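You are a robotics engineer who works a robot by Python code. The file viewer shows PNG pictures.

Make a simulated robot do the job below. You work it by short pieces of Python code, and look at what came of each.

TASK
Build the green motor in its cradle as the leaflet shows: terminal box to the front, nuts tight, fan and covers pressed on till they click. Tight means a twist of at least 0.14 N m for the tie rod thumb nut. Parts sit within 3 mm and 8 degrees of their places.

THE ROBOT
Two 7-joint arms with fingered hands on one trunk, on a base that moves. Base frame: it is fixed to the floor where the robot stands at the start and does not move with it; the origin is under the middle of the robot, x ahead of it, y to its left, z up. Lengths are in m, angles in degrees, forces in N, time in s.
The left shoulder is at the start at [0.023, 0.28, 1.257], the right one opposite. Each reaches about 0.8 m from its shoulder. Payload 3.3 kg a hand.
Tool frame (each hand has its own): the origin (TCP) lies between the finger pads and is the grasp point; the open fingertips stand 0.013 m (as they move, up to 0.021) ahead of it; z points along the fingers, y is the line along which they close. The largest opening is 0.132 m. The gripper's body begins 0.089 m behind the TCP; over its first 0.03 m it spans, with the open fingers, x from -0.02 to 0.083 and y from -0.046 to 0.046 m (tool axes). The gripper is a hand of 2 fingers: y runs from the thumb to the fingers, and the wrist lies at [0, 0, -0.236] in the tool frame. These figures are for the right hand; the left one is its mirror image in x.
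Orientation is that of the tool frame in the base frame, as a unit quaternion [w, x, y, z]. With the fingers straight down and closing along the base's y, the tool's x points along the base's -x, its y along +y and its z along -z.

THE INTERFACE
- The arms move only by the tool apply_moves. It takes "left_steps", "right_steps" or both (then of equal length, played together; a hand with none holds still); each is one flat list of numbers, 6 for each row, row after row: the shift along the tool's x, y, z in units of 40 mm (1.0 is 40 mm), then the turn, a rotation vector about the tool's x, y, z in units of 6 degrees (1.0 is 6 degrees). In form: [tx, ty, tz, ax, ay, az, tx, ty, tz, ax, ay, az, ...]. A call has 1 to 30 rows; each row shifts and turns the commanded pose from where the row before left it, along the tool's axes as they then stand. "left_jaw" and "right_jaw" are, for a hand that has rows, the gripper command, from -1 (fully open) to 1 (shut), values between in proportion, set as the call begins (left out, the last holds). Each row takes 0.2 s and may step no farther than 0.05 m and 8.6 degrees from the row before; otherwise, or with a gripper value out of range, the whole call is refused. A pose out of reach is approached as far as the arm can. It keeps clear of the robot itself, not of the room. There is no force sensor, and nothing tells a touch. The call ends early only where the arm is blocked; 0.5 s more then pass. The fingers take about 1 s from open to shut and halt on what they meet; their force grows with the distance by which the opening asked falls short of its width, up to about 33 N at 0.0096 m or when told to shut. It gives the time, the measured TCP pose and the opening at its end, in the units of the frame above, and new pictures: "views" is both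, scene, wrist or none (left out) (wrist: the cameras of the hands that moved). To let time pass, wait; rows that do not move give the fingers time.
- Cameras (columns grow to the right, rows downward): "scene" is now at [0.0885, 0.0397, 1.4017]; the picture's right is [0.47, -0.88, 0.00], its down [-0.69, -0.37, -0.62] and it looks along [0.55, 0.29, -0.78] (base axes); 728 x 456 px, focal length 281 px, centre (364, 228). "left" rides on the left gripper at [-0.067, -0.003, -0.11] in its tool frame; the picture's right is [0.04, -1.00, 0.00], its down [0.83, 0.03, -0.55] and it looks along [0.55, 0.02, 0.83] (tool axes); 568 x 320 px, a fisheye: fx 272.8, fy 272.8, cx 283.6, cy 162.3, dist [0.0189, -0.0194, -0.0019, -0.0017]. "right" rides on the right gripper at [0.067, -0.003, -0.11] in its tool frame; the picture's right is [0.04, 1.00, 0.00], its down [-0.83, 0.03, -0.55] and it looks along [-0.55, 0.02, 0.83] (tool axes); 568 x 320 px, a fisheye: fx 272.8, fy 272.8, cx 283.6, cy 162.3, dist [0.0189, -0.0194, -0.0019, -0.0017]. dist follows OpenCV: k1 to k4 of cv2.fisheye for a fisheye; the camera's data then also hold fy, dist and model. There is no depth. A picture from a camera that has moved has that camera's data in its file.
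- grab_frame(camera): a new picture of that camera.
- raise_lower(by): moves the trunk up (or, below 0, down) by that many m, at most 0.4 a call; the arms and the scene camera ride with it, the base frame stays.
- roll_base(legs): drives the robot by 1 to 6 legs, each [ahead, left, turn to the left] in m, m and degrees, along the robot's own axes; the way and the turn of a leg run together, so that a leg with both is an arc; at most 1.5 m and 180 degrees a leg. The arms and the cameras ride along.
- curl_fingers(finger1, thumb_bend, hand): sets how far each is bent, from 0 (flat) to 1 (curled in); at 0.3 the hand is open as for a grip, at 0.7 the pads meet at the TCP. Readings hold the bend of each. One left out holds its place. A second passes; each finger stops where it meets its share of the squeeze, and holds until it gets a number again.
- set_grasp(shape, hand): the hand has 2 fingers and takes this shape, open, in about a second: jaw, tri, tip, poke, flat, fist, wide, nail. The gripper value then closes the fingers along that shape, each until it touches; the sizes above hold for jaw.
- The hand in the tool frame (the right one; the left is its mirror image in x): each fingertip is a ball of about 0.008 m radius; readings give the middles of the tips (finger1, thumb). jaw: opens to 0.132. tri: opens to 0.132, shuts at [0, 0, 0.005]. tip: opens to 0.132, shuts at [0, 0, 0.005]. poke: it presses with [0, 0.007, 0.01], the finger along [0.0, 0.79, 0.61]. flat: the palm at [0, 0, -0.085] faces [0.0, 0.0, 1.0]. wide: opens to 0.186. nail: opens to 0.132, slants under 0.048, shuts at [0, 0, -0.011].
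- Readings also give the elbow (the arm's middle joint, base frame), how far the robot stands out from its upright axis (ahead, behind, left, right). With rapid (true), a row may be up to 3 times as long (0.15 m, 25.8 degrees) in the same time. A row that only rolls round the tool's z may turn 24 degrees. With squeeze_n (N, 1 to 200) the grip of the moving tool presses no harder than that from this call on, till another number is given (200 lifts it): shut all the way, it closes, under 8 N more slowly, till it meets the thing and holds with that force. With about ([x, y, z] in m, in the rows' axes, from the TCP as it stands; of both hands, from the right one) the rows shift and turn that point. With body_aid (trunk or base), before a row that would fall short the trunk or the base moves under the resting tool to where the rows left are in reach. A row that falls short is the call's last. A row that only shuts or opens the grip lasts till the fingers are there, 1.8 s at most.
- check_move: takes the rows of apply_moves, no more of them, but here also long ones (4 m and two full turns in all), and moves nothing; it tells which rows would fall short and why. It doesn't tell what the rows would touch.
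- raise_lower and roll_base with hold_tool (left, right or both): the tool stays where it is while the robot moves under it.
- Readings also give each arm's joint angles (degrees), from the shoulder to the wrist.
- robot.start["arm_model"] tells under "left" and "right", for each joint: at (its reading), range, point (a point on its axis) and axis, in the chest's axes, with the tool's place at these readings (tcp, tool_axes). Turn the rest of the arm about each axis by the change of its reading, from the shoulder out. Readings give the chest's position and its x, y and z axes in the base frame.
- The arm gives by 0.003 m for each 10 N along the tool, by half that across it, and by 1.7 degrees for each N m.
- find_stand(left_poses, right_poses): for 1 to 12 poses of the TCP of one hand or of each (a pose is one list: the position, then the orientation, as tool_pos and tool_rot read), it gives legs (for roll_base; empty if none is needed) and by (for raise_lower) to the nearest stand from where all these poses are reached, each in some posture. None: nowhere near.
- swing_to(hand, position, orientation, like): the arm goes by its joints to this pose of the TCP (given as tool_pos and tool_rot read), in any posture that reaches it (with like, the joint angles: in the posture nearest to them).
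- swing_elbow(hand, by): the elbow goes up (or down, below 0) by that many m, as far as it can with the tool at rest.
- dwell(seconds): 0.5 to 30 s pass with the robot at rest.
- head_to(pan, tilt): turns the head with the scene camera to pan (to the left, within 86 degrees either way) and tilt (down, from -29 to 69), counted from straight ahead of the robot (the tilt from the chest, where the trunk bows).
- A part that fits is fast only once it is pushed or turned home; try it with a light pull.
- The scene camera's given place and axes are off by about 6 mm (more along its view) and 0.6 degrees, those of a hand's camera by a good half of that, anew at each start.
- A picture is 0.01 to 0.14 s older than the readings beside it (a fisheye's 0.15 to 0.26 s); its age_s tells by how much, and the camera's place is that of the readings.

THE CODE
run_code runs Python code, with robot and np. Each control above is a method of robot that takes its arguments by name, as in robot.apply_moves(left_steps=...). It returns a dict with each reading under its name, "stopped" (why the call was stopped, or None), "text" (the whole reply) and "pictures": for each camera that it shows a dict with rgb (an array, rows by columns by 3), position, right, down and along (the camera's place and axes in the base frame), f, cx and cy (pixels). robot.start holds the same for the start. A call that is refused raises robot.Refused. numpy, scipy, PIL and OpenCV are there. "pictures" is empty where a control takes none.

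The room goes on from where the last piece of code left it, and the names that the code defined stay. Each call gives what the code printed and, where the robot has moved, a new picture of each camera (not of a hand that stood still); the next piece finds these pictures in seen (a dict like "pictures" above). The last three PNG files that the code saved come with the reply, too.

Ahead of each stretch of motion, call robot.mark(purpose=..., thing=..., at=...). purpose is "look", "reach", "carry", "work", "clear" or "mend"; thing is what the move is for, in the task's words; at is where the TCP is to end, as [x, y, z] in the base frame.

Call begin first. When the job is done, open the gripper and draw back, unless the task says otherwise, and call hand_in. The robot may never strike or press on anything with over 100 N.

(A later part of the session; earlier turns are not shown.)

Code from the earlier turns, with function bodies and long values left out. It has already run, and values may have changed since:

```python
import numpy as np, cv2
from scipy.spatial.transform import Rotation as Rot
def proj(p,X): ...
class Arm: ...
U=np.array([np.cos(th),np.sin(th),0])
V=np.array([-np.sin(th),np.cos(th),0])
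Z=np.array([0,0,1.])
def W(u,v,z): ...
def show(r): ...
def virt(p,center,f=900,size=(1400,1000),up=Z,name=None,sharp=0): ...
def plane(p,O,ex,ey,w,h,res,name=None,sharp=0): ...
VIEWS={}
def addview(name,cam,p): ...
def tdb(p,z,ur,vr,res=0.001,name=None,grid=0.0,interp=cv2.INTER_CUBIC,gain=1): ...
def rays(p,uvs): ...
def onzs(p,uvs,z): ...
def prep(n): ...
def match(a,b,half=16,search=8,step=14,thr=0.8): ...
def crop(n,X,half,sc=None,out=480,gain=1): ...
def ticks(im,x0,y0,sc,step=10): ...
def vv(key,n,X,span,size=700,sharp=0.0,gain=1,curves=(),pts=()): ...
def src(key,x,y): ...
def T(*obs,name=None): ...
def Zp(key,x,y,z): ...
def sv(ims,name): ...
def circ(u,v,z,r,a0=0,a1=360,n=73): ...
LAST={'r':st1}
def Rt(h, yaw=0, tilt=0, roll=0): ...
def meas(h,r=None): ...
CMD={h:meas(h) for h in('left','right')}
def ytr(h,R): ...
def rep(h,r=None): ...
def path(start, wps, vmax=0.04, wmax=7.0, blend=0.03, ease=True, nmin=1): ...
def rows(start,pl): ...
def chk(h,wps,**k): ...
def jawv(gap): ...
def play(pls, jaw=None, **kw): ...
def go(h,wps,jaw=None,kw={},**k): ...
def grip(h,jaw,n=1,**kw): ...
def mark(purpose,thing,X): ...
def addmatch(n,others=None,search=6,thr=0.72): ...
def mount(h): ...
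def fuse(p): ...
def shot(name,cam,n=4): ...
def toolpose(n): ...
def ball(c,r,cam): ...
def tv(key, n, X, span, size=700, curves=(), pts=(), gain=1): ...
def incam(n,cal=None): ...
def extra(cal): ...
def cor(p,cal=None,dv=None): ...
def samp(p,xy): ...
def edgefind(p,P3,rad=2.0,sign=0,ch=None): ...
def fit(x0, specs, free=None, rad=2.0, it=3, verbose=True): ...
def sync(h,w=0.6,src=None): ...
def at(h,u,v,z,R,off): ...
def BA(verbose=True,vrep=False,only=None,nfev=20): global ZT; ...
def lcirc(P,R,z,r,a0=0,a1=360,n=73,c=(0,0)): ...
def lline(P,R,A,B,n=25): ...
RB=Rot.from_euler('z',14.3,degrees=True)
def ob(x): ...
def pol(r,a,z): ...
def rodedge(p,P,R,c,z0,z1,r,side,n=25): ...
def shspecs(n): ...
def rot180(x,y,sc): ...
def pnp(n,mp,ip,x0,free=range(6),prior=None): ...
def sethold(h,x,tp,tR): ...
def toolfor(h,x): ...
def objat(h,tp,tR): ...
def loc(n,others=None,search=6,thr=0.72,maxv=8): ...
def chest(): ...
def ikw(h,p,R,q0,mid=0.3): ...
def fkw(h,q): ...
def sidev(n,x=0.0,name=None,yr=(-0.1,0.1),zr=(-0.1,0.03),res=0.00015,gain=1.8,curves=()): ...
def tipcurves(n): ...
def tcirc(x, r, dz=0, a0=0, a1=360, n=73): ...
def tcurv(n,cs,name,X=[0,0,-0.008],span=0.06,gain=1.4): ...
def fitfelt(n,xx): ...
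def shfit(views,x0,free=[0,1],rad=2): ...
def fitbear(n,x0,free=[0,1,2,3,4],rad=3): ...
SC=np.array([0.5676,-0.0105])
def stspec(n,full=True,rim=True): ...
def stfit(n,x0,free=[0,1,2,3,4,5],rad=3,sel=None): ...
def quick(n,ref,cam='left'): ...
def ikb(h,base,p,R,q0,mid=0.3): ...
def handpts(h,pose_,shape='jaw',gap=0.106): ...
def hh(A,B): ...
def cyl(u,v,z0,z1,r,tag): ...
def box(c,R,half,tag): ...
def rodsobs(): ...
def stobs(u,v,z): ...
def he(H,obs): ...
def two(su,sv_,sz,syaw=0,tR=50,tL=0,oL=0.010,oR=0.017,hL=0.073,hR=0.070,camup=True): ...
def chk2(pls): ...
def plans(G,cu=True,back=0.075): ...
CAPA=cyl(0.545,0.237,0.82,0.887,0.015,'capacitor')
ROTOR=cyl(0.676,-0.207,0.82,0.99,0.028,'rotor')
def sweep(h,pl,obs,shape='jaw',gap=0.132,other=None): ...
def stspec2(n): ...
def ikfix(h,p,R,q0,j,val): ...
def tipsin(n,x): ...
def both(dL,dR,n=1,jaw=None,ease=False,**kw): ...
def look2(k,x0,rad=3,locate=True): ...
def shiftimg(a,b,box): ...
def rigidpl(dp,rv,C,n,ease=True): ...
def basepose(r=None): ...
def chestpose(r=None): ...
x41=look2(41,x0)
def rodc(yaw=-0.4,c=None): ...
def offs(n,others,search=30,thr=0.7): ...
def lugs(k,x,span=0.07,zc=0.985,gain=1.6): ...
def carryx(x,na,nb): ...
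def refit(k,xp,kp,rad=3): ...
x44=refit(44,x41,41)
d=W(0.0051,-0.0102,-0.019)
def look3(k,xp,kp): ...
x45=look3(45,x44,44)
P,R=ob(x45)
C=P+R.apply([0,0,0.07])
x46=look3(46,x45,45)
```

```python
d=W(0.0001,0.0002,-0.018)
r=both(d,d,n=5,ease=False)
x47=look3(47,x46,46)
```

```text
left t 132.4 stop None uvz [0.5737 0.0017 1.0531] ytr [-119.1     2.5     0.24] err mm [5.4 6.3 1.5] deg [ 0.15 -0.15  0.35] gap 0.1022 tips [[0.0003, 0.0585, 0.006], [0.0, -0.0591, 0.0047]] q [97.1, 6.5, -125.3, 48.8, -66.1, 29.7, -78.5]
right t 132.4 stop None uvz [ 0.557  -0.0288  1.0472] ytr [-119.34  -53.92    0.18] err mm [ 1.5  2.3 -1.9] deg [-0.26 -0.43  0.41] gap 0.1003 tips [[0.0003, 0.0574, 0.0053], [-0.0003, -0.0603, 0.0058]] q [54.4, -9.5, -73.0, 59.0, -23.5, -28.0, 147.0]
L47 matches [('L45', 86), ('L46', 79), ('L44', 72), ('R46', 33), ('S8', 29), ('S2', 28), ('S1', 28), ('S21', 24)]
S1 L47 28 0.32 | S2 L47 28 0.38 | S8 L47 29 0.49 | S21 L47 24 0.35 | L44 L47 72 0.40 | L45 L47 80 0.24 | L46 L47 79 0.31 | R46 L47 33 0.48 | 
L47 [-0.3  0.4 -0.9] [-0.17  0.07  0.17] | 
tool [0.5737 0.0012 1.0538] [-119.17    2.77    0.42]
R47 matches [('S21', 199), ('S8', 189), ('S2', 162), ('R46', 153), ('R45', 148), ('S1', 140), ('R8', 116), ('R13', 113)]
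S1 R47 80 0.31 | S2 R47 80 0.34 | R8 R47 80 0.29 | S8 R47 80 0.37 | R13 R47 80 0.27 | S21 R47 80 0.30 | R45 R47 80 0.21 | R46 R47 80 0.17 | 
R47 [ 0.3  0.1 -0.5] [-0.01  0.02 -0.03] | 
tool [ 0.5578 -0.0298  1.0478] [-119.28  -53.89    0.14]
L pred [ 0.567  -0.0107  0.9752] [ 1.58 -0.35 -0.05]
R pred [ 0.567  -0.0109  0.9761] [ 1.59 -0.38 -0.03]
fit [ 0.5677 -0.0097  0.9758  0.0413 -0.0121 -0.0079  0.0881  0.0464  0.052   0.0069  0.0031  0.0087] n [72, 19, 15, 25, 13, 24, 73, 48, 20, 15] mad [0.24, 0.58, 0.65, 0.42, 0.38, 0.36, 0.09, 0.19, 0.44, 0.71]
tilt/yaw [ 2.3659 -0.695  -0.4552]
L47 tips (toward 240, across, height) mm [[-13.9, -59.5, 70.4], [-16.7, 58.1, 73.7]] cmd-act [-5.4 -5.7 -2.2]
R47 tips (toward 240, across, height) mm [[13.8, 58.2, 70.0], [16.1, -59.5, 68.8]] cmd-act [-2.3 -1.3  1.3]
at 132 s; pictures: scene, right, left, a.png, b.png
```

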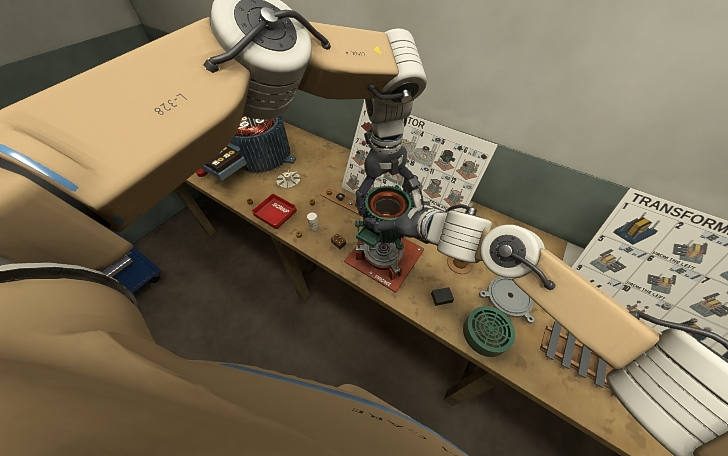

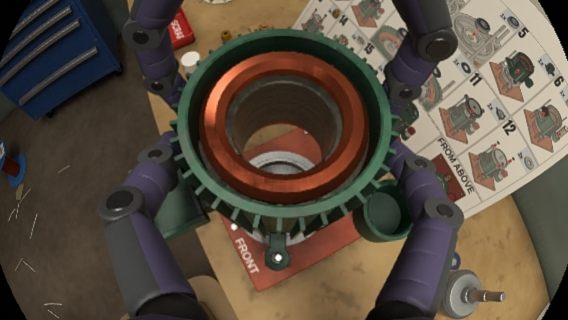

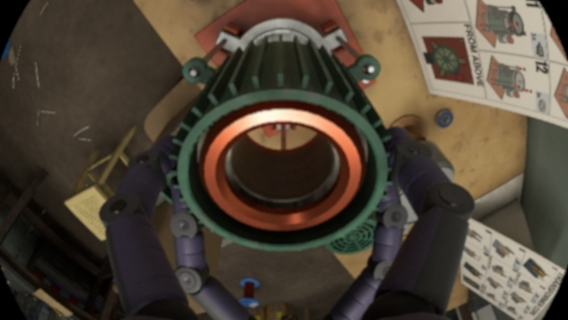

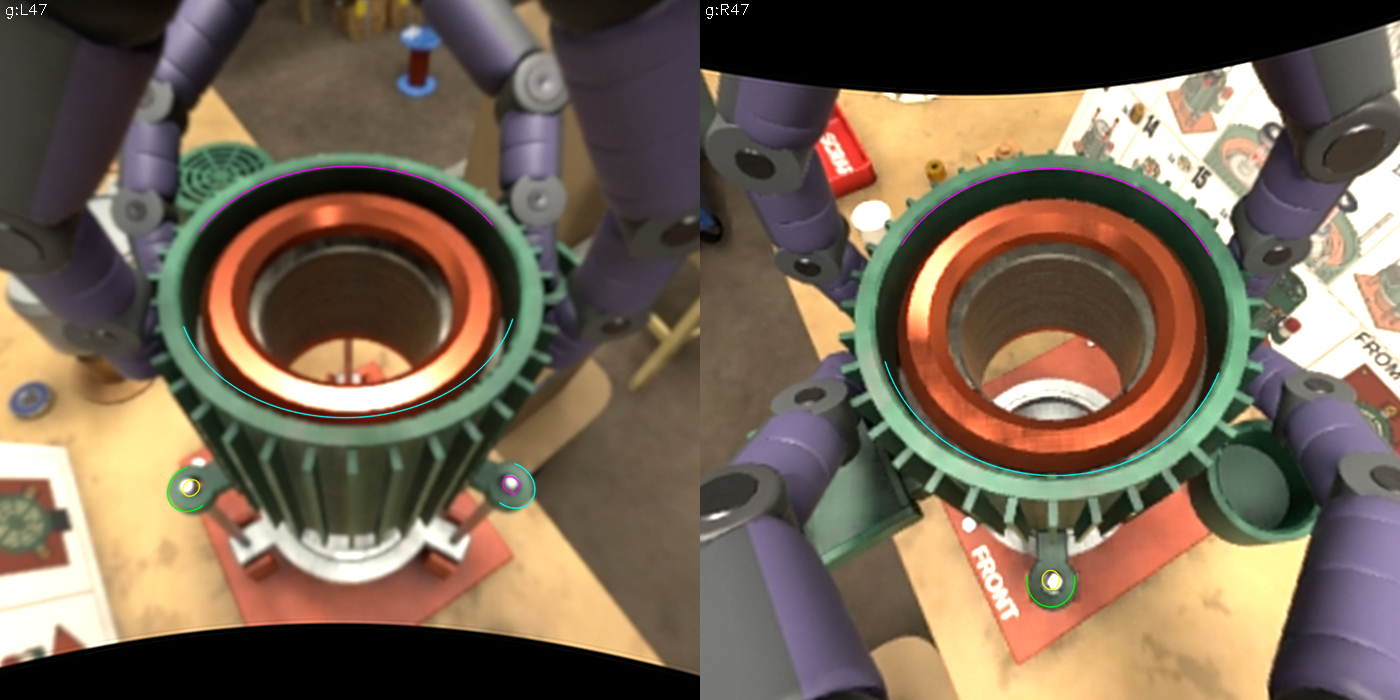

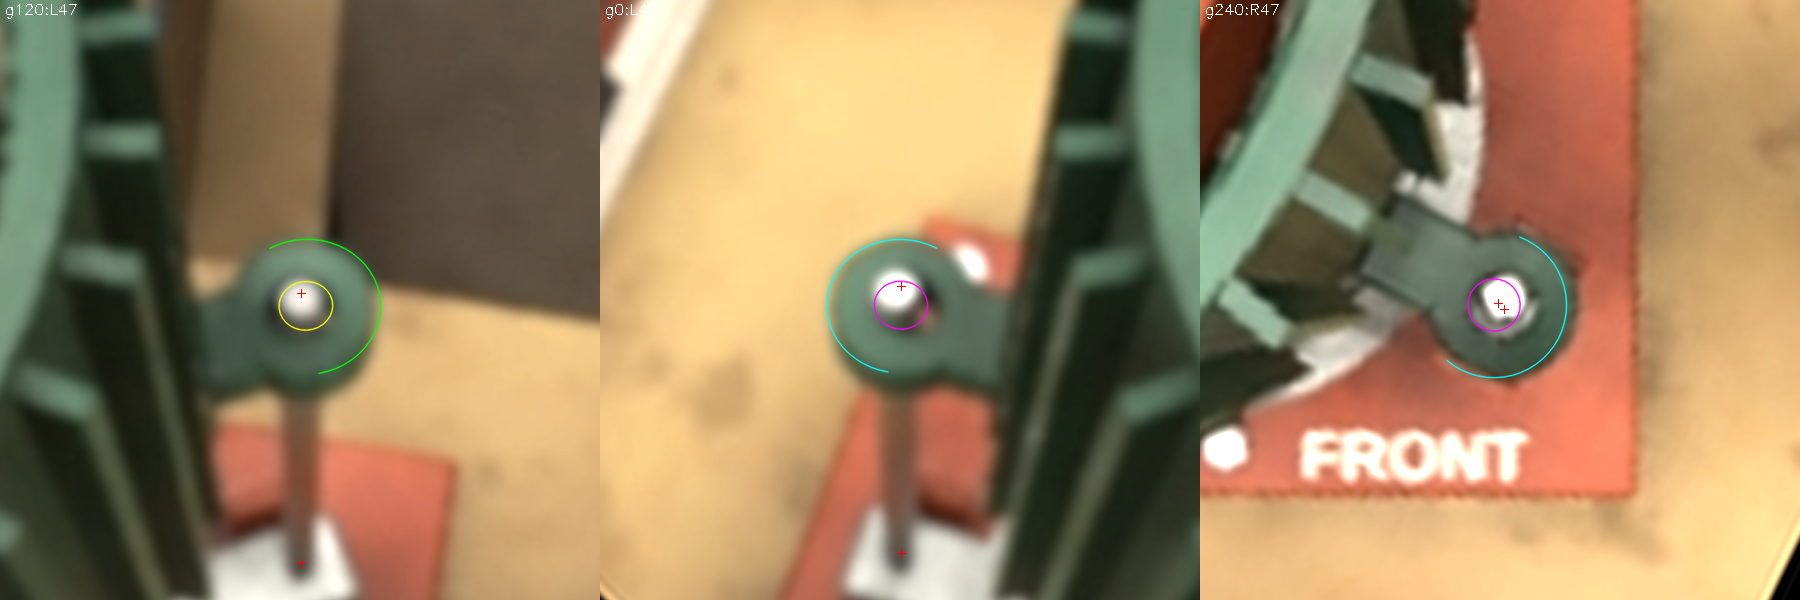

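```python
ok=True
for h,n in(('left','L47'),('right','R47')):
    tp,tR=toolpose(n); w=[]
    for dz in np.linspace(0,-0.105,8): w.append(he(handpts(h,(tp+[0,0,dz],tR),'jaw',0.102),rodsobs()+[ROTOR,CAPA])[0])
    print(h,sorted(w)[:3]); ok&=min(w)[0]>4
if ok:
    r=robot.raise_lower(by=-0.09); LAST['r']=r; print(r['stopped'],r['chest position'],r['chest axes'])
    for h in CMD: CMD[h]=(CMD[h][0]+np.array([0,0,-0.09]),CMD[h][1]); rep(h)
    x48=look3(48,x47,47)
```

```text
left [(np.float64(5.1), 'rod0', 'DIP'), (np.float64(5.1), 'rod0', 'DIP'), (np.float64(7.7), 'rod0', 'DIP')]
right [(np.float64(15.9), 'rod240', 'palm'), (np.float64(24.5), 'rod240', 'palm'), (np.float64(35.2), 'rod240', 'prox')]
None [0.159, -0.2292, 1.3] [[0.9392, 0.343, -0.0132], [-0.3431, 0.9393, -0.0018], [0.0118, 0.0062, 0.9999]]
left t 134.1 stop None uvz [0.5737 0.0004 0.9624] ytr [-119.1     2.5     0.24] err mm [5.4 4.9 0.8] deg [ 0.15 -0.15  0.35] gap 0.1021 tips [[0.0003, 0.0585, 0.006], [0.0, -0.0591, 0.0047]] q [98.7, 6.6, -127.9, 51.1, -63.5, 31.2, -75.9]
right t 134.1 stop None uvz [ 0.557  -0.0298  0.9582] ytr [-119.19  -53.72    0.44] err mm [ 1.5  1.2 -0.9] deg [ 0.12 -0.63  0.32] gap 0.1001 tips [[0.0003, 0.0574, 0.0053], [-0.0003, -0.0603, 0.0058]] q [55.5, -9.4, -73.8, 59.1, -24.0, -27.6, 148.3]
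L48 matches [('L45', 70), ('L44', 69), ('L46', 68), ('L47', 65), ('S8', 62), ('R13', 62), ('R8', 59), ('R21', 59)]
R8 L48 59 0.32 | S8 L48 62 0.49 | R13 L48 62 0.39 | R21 L48 59 0.39 | L44 L48 69 0.29 | L45 L48 70 0.27 | L46 L48 68 0.26 | L47 L48 65 0.29 | 
L48 [ 0.1 -0.3 -1.3] [-0.05  0.08  0.16] | 
tool [0.5739 0.0012 0.9633] [-119.15    2.6     0.46]
R48 matches [('R45', 31), ('R34', 15), ('S2', 13), ('S1', 13), ('R44', 13), ('R21', 13), ('R0', 13), ('S0', 12)]
S0 R48 12 0.39 | R0 R48 13 0.57 | S1 R48 13 0.39 | S2 R48 13 0.35 | R21 R48 13 0.26 | R34 R48 15 0.50 | R44 R48 13 0.28 | R45 R48 31 0.21 | 
R48 [0.4 0.2 3.9] [-0.15 -0.11  0.11] | 
tool [ 0.5577 -0.0296  0.955 ] [-119.33  -53.56    0.52]
L pred [ 0.5679 -0.0095  0.8852] [ 2.49 -0.81 -0.43]
R pred [ 0.567  -0.0097  0.8829] [ 2.18 -0.33 -0.21]
fit [ 0.5664 -0.012   0.884   0.0125 -0.0061 -0.004   0.0881  0.0464  0.052   0.0069  0.0031  0.0087] n [72, 5, 14, 14, 10, 8, 73, 71, 6, 19] mad [0.16, 1.15, 0.17, 0.91, 0.3, 0.17, 0.08, 0.21, 0.42, 0.47]
tilt/yaw [ 0.7176 -0.3505 -0.2266]
L48 tips (toward 240, across, height) mm [[-14.8, -58.7, 72.5], [-17.1, 58.9, 74.9]] cmd-act [-5.6 -5.8 -1.7]
R48 tips (toward 240, across, height) mm [[13.1, 58.5, 67.8], [15.4, -59.2, 68.0]] cmd-act [-2.2 -1.5  4.1]
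at 134 s; pictures: scene, right, left, a.png, b.png
```

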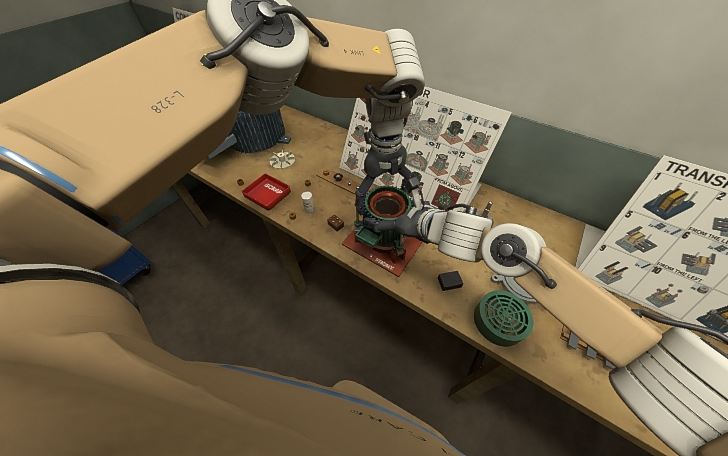

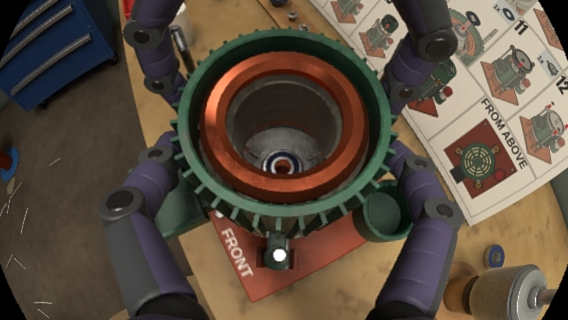

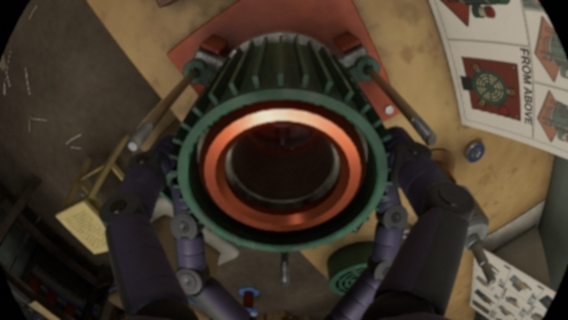

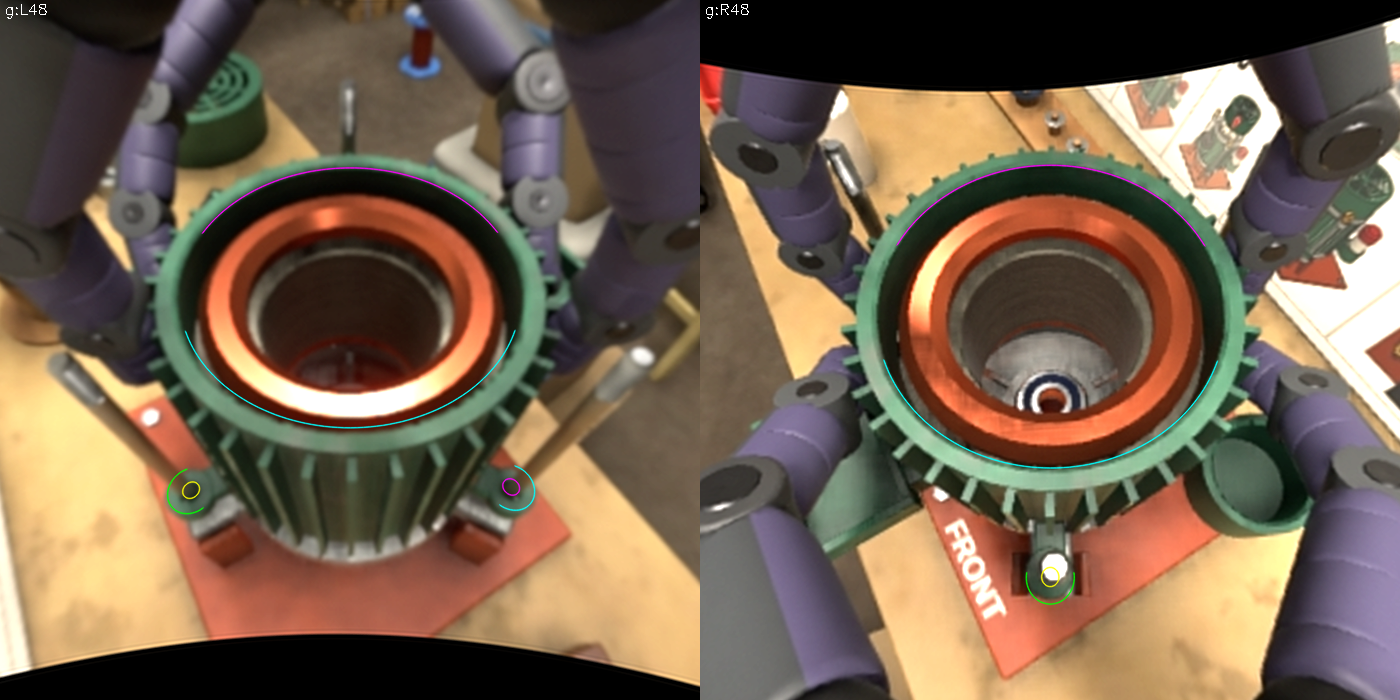

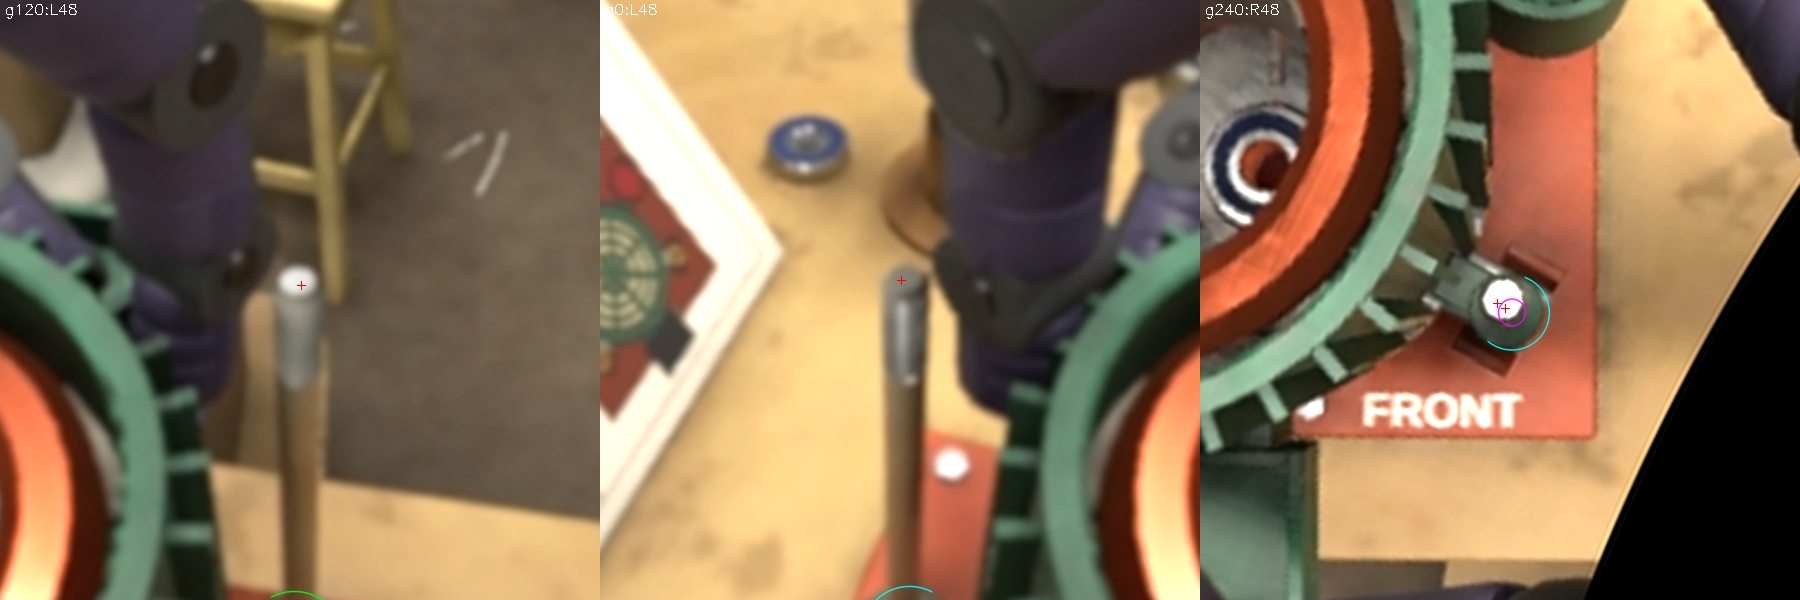

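```python
def lugs2(k,x,span=0.045,gain=2.6,cur=True):
    ims=[]
    for n,a in(('L%d'%k,120),('L%d'%k,0),('R%d'%k,240)):
        X=W(*(SC+pol(0.07,a,0)[:2]),x[2]+0.007)
        cv=[lcirc(W(*SC,x[2]+0.007),RB,0,0.0085,c=pol(0.07,a-0.3,0)[:2])]
        cv+=[rodedge(cor(n),W(*SC,0),RB,pol(0.07,a-0.3,0),x[2]+0.007,0.988,0.0025,s) for s in(1,-1)] if n[0]=='L' else []
        ims.append(vv('g%d'%a,n,X,span,size=600,gain=gain,curves=cv if cur else ()))
    return ims
sv(lugs2(48,x48),'a.png'); sv(lugs2(48,x48,cur=False),'b.png')
```

```text
at 134 s; pictures: a.png, b.png
```

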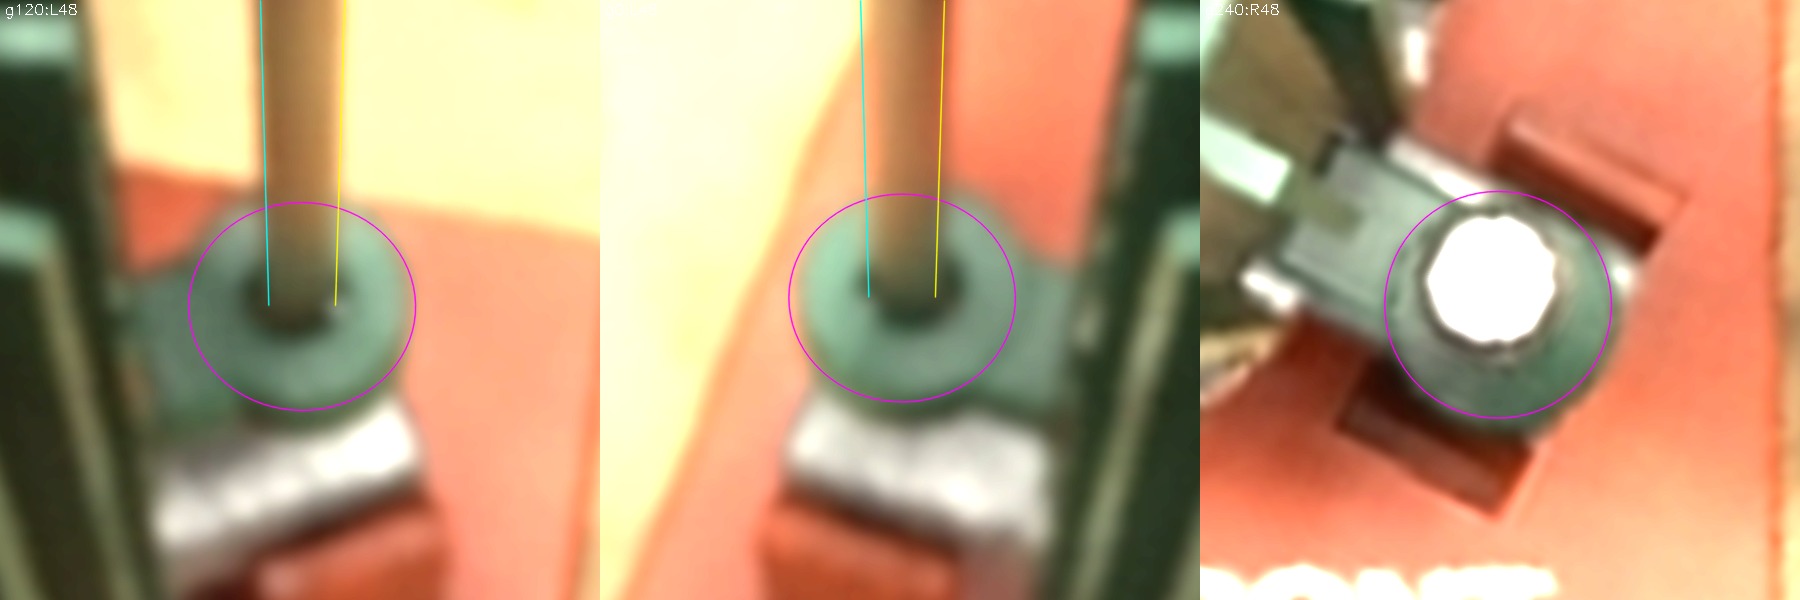

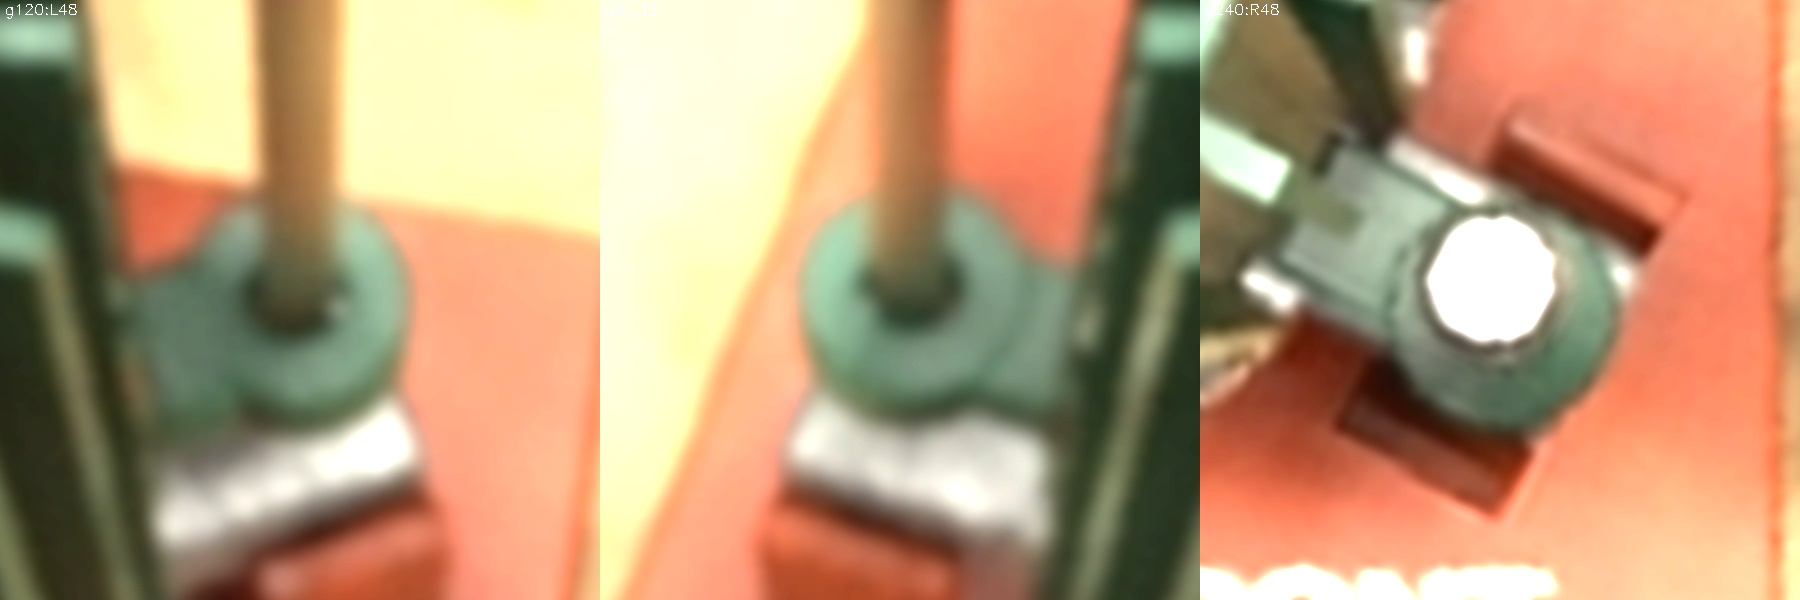

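```python
P,R=ob(x48); C=P+R.apply([0,0,0.07])
a=rigidpl(W(0.0003,0.0004,-0.006),[0,0,np.radians(0.35)],C,2,ease=False)
for h in a:
    p,R_=a[h][-1]; a[h]+=[(p+[0,0,-0.002*i],R_) for i in(1,2,3,4)]
r=play(a)
x49=look3(49,x48,48); sv(lugs2(49,x49,cur=False),'b.png')
```

```text
left t 135.8 stop None uvz [0.575  0.0023 0.9508] ytr [-118.53    2.82    0.27] err mm [6.4 6.4 3.2] deg [0.19 0.17 0.12] gap 0.1019 tips [[0.0003, 0.0585, 0.006], [0.0, -0.0591, 0.0047]] q [96.8, 5.9, -128.8, 48.9, -62.3, 31.4, -75.9]
right t 135.8 stop None uvz [ 0.5584 -0.0288  0.9438] ytr [-118.98  -53.89    0.53] err mm [ 2.5  1.9 -1.3] deg [ 0.11 -0.45  0.4 ] gap 0.0992 tips [[-0.0001, 0.059, 0.0056], [-0.0003, -0.0603, 0.0058]] q [54.5, -10.2, -74.5, 55.9, -22.1, -24.9, 146.3]
L49 matches [('S21', 77), ('L48', 75), ('S8', 74), ('R8', 74), ('R21', 74), ('R13', 74), ('L45', 69), ('L44', 66)]
R8 L49 74 0.36 | S8 L49 74 0.53 | R13 L49 74 0.38 | S21 L49 77 0.54 | R21 L49 74 0.39 | L44 L49 66 0.23 | L45 L49 69 0.24 | L48 L49 75 0.20 | 
L49 [-0.3  0.6 -0.5] [-0.    0.04  0.1 ] | 
tool [0.5744 0.0017 0.9513] [-118.65    2.79    0.36]
R49 matches [('S21', 85), ('S8', 78), ('S2', 78), ('R47', 62), ('S1', 59), ('R46', 59), ('R45', 59), ('R8', 58)]
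S1 R49 59 0.26 | S2 R49 78 0.31 | R8 R49 58 0.37 | S8 R49 78 0.33 | S21 R49 80 0.29 | R45 R49 59 0.16 | R46 R49 59 0.15 | R47 R49 62 0.16 | 
R49 [-0.1 -0.  -0.5] [-0.03  0.    0.04] | 
tool [ 0.5587 -0.0293  0.9448] [-118.92  -53.89    0.46]
L pred [ 0.5668 -0.0118  0.8721] [ 0.61 -0.17  0.27]
R pred [ 0.5676 -0.0113  0.8739] [ 1.   -0.54  0.14]
fit [ 0.567  -0.0117  0.873   0.0079  0.005   0.0127  0.0881  0.0464  0.052   0.0069  0.0031  0.0087] n [72, 30, 14, 24, 9, 16, 73, 69, 12, 27] mad [0.27, 0.72, 0.23, 0.33, 0.22, 0.3, 0.08, 0.3, 0.4, 0.35]
tilt/yaw [0.4549 0.2864 0.7249]
L49 tips (toward 240, across, height) mm [[-14.7, -59.1, 71.4], [-16.1, 58.4, 74.4]] cmd-act [-5.9 -5.8 -3.8]
R49 tips (toward 240, across, height) mm [[13.8, 59.7, 68.7], [15.2, -59.6, 68.2]] cmd-act [-2.8 -1.4  0.3]
at 136 s; pictures: scene, right, left, a.png, b.png
```

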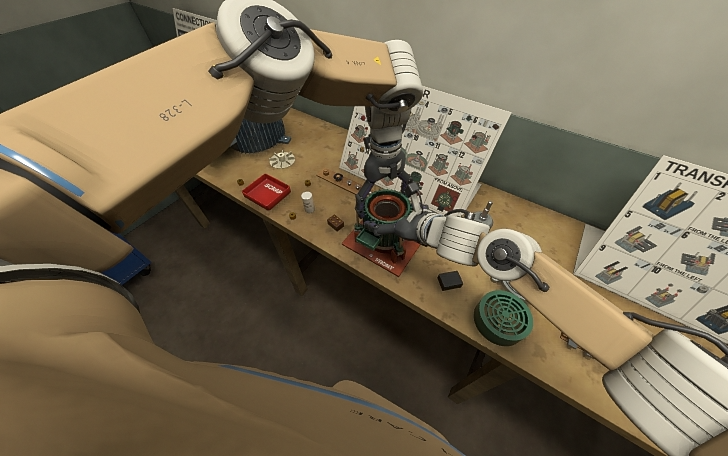

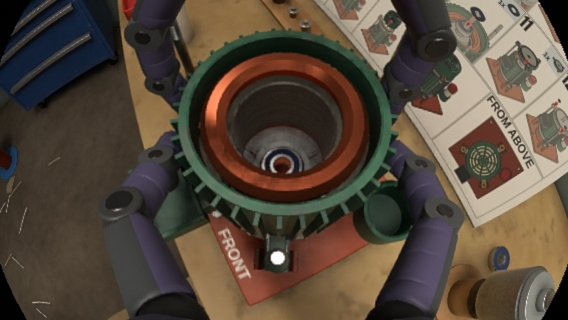

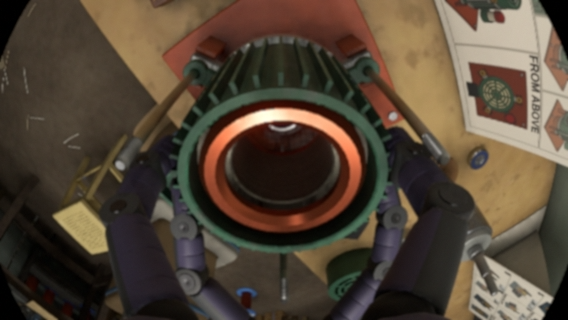

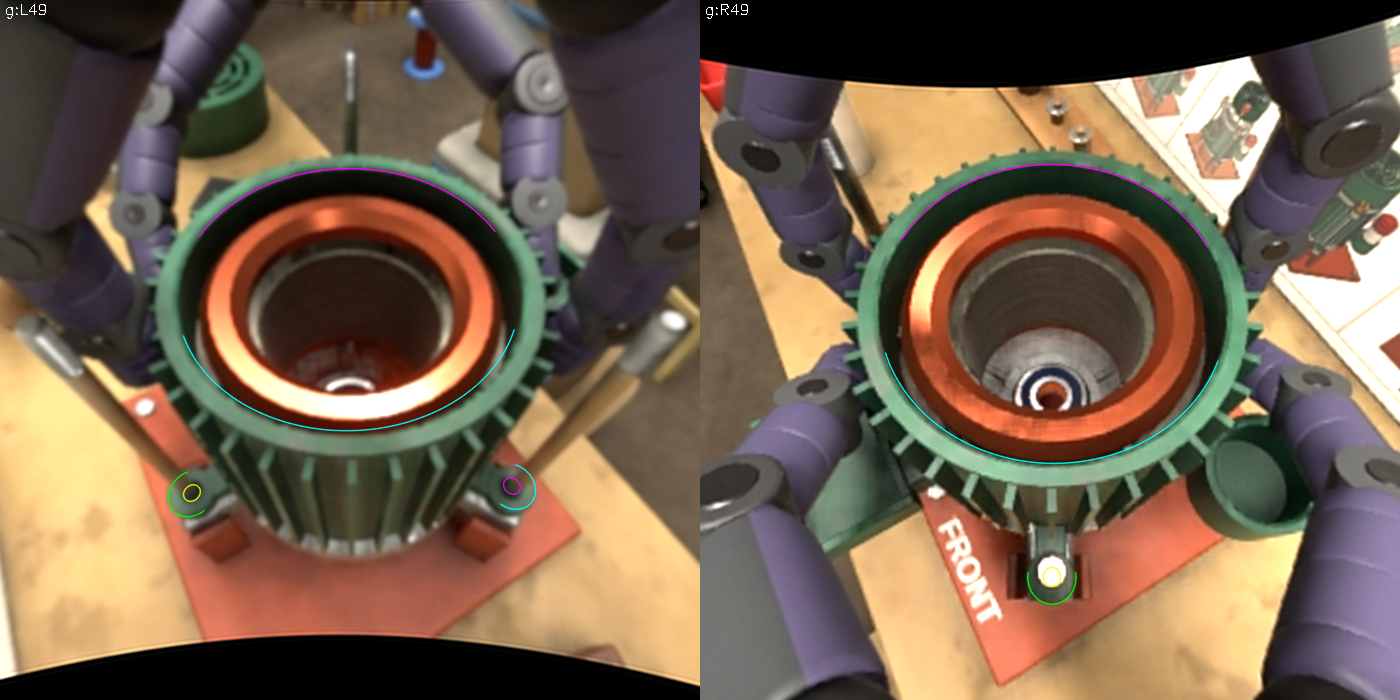

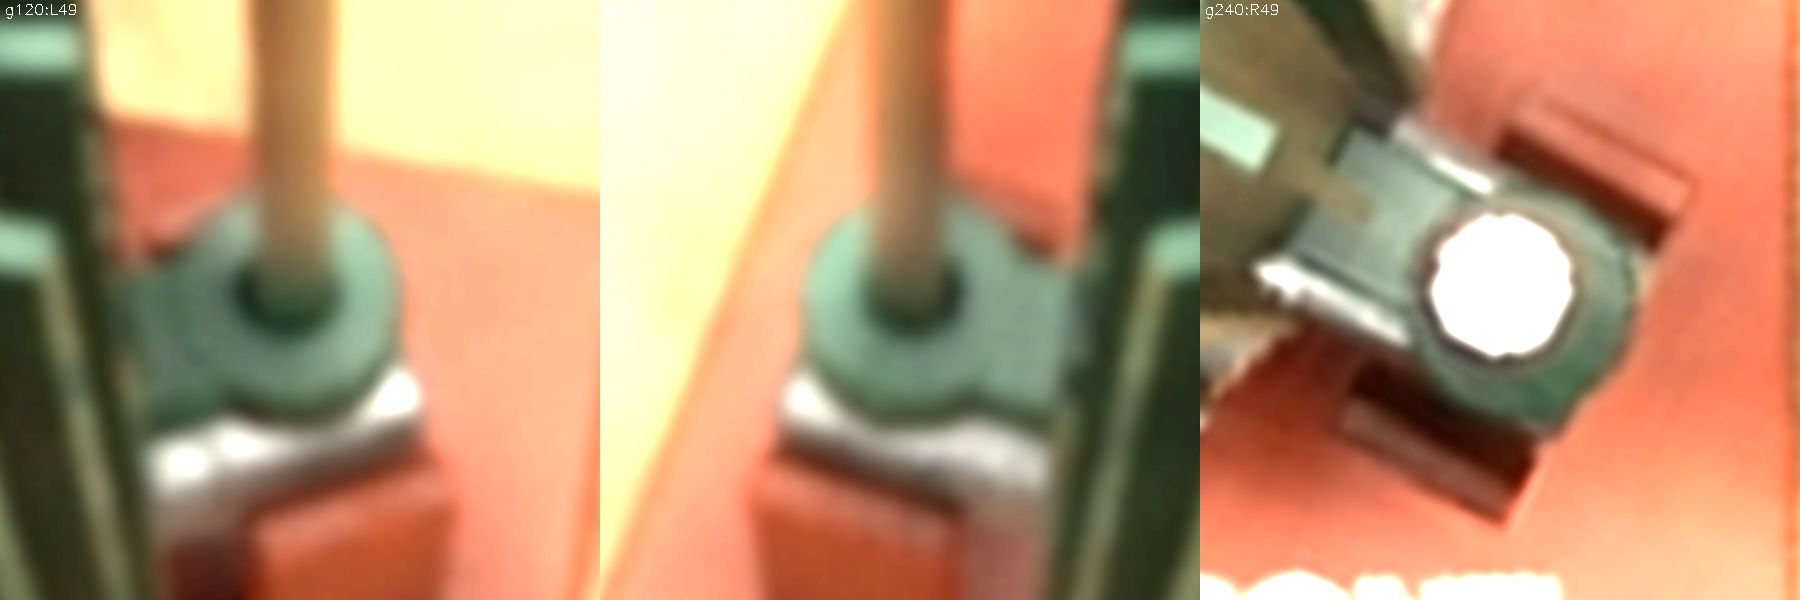

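```python
r=both([0,0,-0.003],[0,0,-0.003],n=2)
x50=look3(50,x49,49)
for n in('L50','R50'):
    a=shiftimg if False else None
sv([vv('g',n,W(*(SC+pol(0.055,a,0)[:2]),0.872),0.09,size=600,gain=2.2) for n,a in(('L49',60),('L50',60),('R50',240))],'b.png')
```

```text
left t 136.3 stop None uvz [0.575  0.0023 0.9505] ytr [-118.37    2.71    0.5 ] err mm [6.4 6.4 5.9] deg [ 0.43  0.06 -0.03] gap 0.1019 tips [[0.0003, 0.0585, 0.006], [0.0, -0.0591, 0.0047]] q [96.6, 5.8, -128.9, 48.5, -62.1, 31.6, -76.0]
right t 136.3 stop None uvz [ 0.5585 -0.0288  0.9435] ytr [-118.91  -54.22    0.54] err mm [2.6 1.8 1.4] deg [ 0.17 -0.12  0.36] gap 0.0992 tips [[-0.0001, 0.059, 0.0056], [-0.0003, -0.0603, 0.0058]] q [54.4, -10.3, -74.5, 55.5, -21.8, -24.5, 146.0]
L50 matches [('S21', 79), ('L49', 79), ('S8', 78), ('R8', 76), ('L48', 74), ('R21', 73), ('R13', 73), ('L45', 70)]
R8 L50 76 0.37 | S8 L50 78 0.49 | R13 L50 73 0.38 | S21 L50 79 0.50 | R21 L50 73 0.43 | L45 L50 70 0.22 | L48 L50 74 0.18 | L49 L50 79 0.07 | 
L50 [-0.1  0.4 -0.7] [-0.09 -0.1   0.12] | 
tool [0.5743 0.0018 0.9511] [-118.66    2.8     0.4 ]
R50 matches [('R49', 100), ('S21', 86), ('S8', 80), ('S2', 79), ('R47', 63), ('R34', 61), ('R46', 59), ('R8', 58)]
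S2 R50 79 0.33 | R8 R50 58 0.31 | S8 R50 80 0.40 | S21 R50 80 0.33 | R34 R50 61 0.28 | R46 R50 59 0.13 | R47 R50 63 0.13 | R49 R50 80 0.20 | 
R50 [ 0.  -0.  -0.6] [-0.1   0.05  0.08] | 
tool [ 0.5585 -0.0294  0.9443] [-118.91  -54.16    0.44]
L pred [ 0.567  -0.0117  0.8728] [0.42 0.25 0.72]
R pred [ 0.567  -0.0115  0.8726] [0.69 0.14 0.72]
fit [ 0.5669 -0.0118  0.8728  0.0101  0.0054  0.0115  0.0881  0.0464  0.052   0.0069  0.0031  0.0087] n [70, 22, 16, 23, 9, 15, 73, 66, 14, 30] mad [0.2, 0.49, 0.57, 0.57, 0.14, 0.35, 0.08, 0.14, 0.66, 0.34]
tilt/yaw [0.5808 0.3093 0.6592]
L50 tips (toward 240, across, height) mm [[-14.9, -59.3, 71.2], [-16.4, 58.2, 74.5]] cmd-act [-5.8 -5.9 -6.5]
R50 tips (toward 240, across, height) mm [[13.7, 59.5, 68.6], [15.2, -59.8, 67.9]] cmd-act [-2.6 -1.3 -2.2]
at 136 s; pictures: scene, a.png, b.png
```

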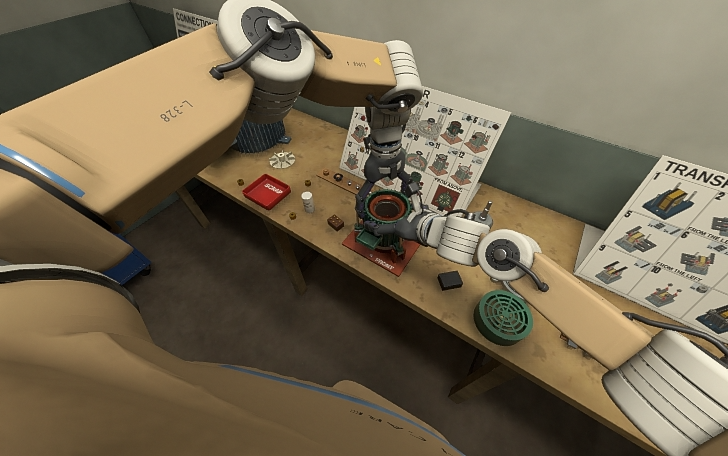

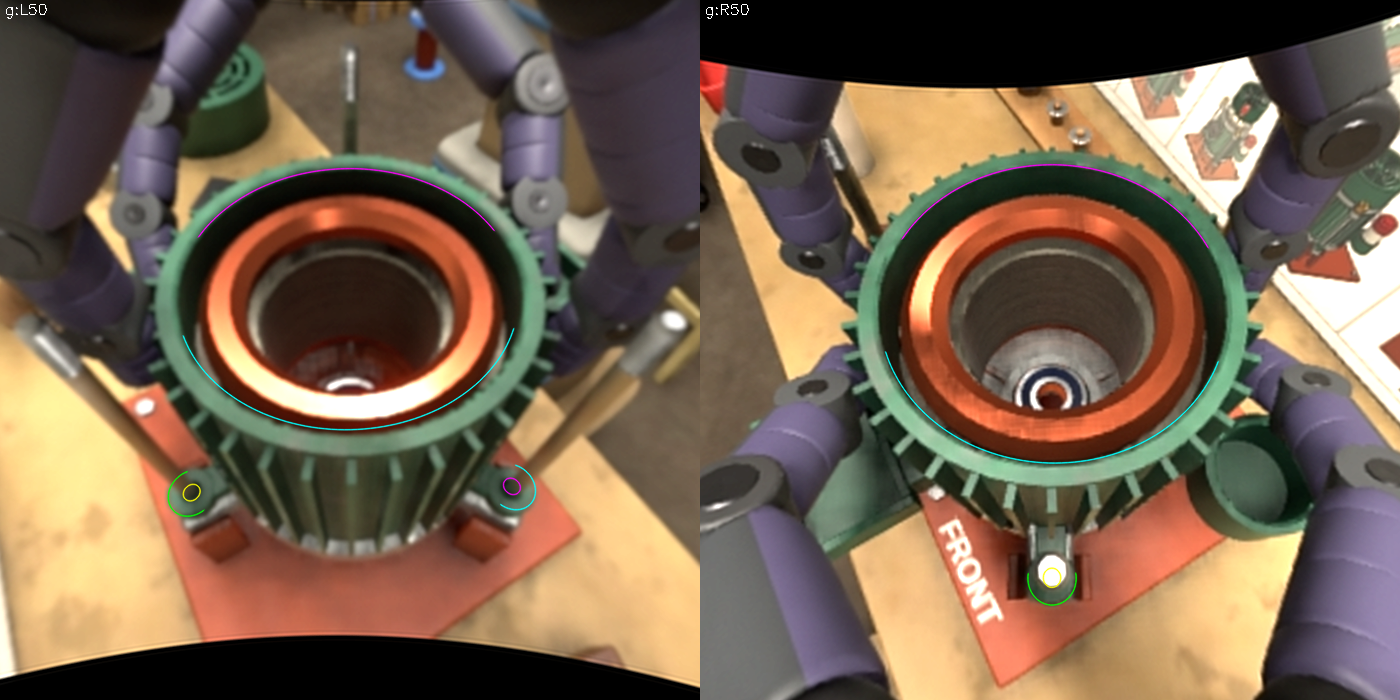

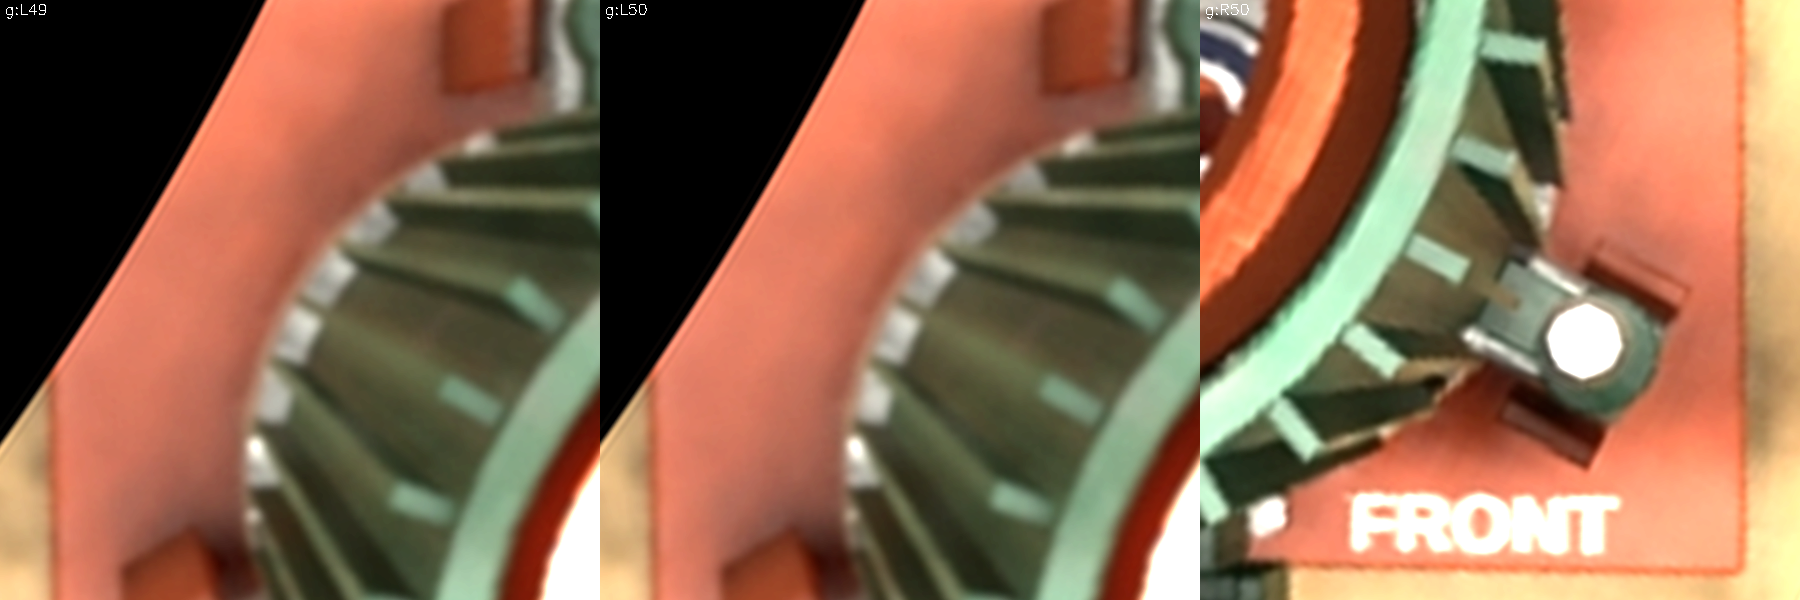

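```python
shot('S50','scene',6); loc('S50')
def leafpt(v,z): return W(0.7415+0.554*(z-0.82),v,z)
def leafview(n,v0,v1,z0,z1,res=0.00025):
    p=cor(n); vs=np.arange(v1,v0,-res); zs=np.arange(z1,z0,-res*0.875)
    vv_,zz=np.meshgrid(vs,zs); uu=0.7415+0.554*(zz-0.82); X=uu[...,None]*U+vv_[...,None]*V+zz[...,None]*Z
    m=proj(p,X.reshape(-1,3)).reshape(X.shape[:2]+(2,)).astype(np.float32)
    return cv2.remap(p['rgb'],m[...,0],m[...,1],cv2.INTER_CUBIC)
for n in VIEWS:
    p=cor(n); X=leafpt(0.05,0.96); m=proj(p,X); d=np.linalg.norm(X-p['position'])
    if (X-p['position'])@p['along']>0 and 30<m[0]<p['rgb'].shape[1]-30 and 30<m[1]<p['rgb'].shape[0]-30 and d<0.42: print(n,np.round(d,2),np.round(m),end='; ')
```

```text
S50 matches [('S42', 483), ('S8', 390), ('S21', 387), ('S2', 333), ('S1', 311), ('S0', 307), ('S6', 300), ('R21', 222)]
S0 S50 80 0.41 | S1 S50 80 0.48 | S2 S50 80 0.51 | S6 S50 80 0.52 | S8 S50 80 0.46 | S21 S50 80 0.42 | R21 S50 80 0.42 | S42 S50 80 0.70 | 
S50 [ 0.2  0.  -0.2] [ 0.01 -0.02  0.02] | 
R1 0.39 [330. 215.]; L9 0.41 [124. 233.]; R34 0.39 [358. 282.]; R42 0.4 [428.  67.]; R43 0.4 [428.  67.]; R44 0.4 [429.  67.]; R45 0.39 [427.  53.]; R46 0.39 [428.  53.]; R47 0.38 [434.  44.];
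at 136 s; pictures: none, as the robot has not moved
```

```python
a=leafview('R47',-0.17,0.27,0.82,1.10,0.00025); sv([np.clip(a*1.2,0,255).astype(np.uint8)],'a.png')
a=leafview('R34',-0.17,0.27,0.82,1.10,0.00025); sv([np.clip(a*1.2,0,255).astype(np.uint8)],'b.png')
a=leafview('R50',-0.17,0.27,0.82,1.10,0.00025); sv([np.clip(a*1.2,0,255).astype(np.uint8)],'c.png')
```

```text
at 136 s; pictures: a.png, b.png, c.png
```

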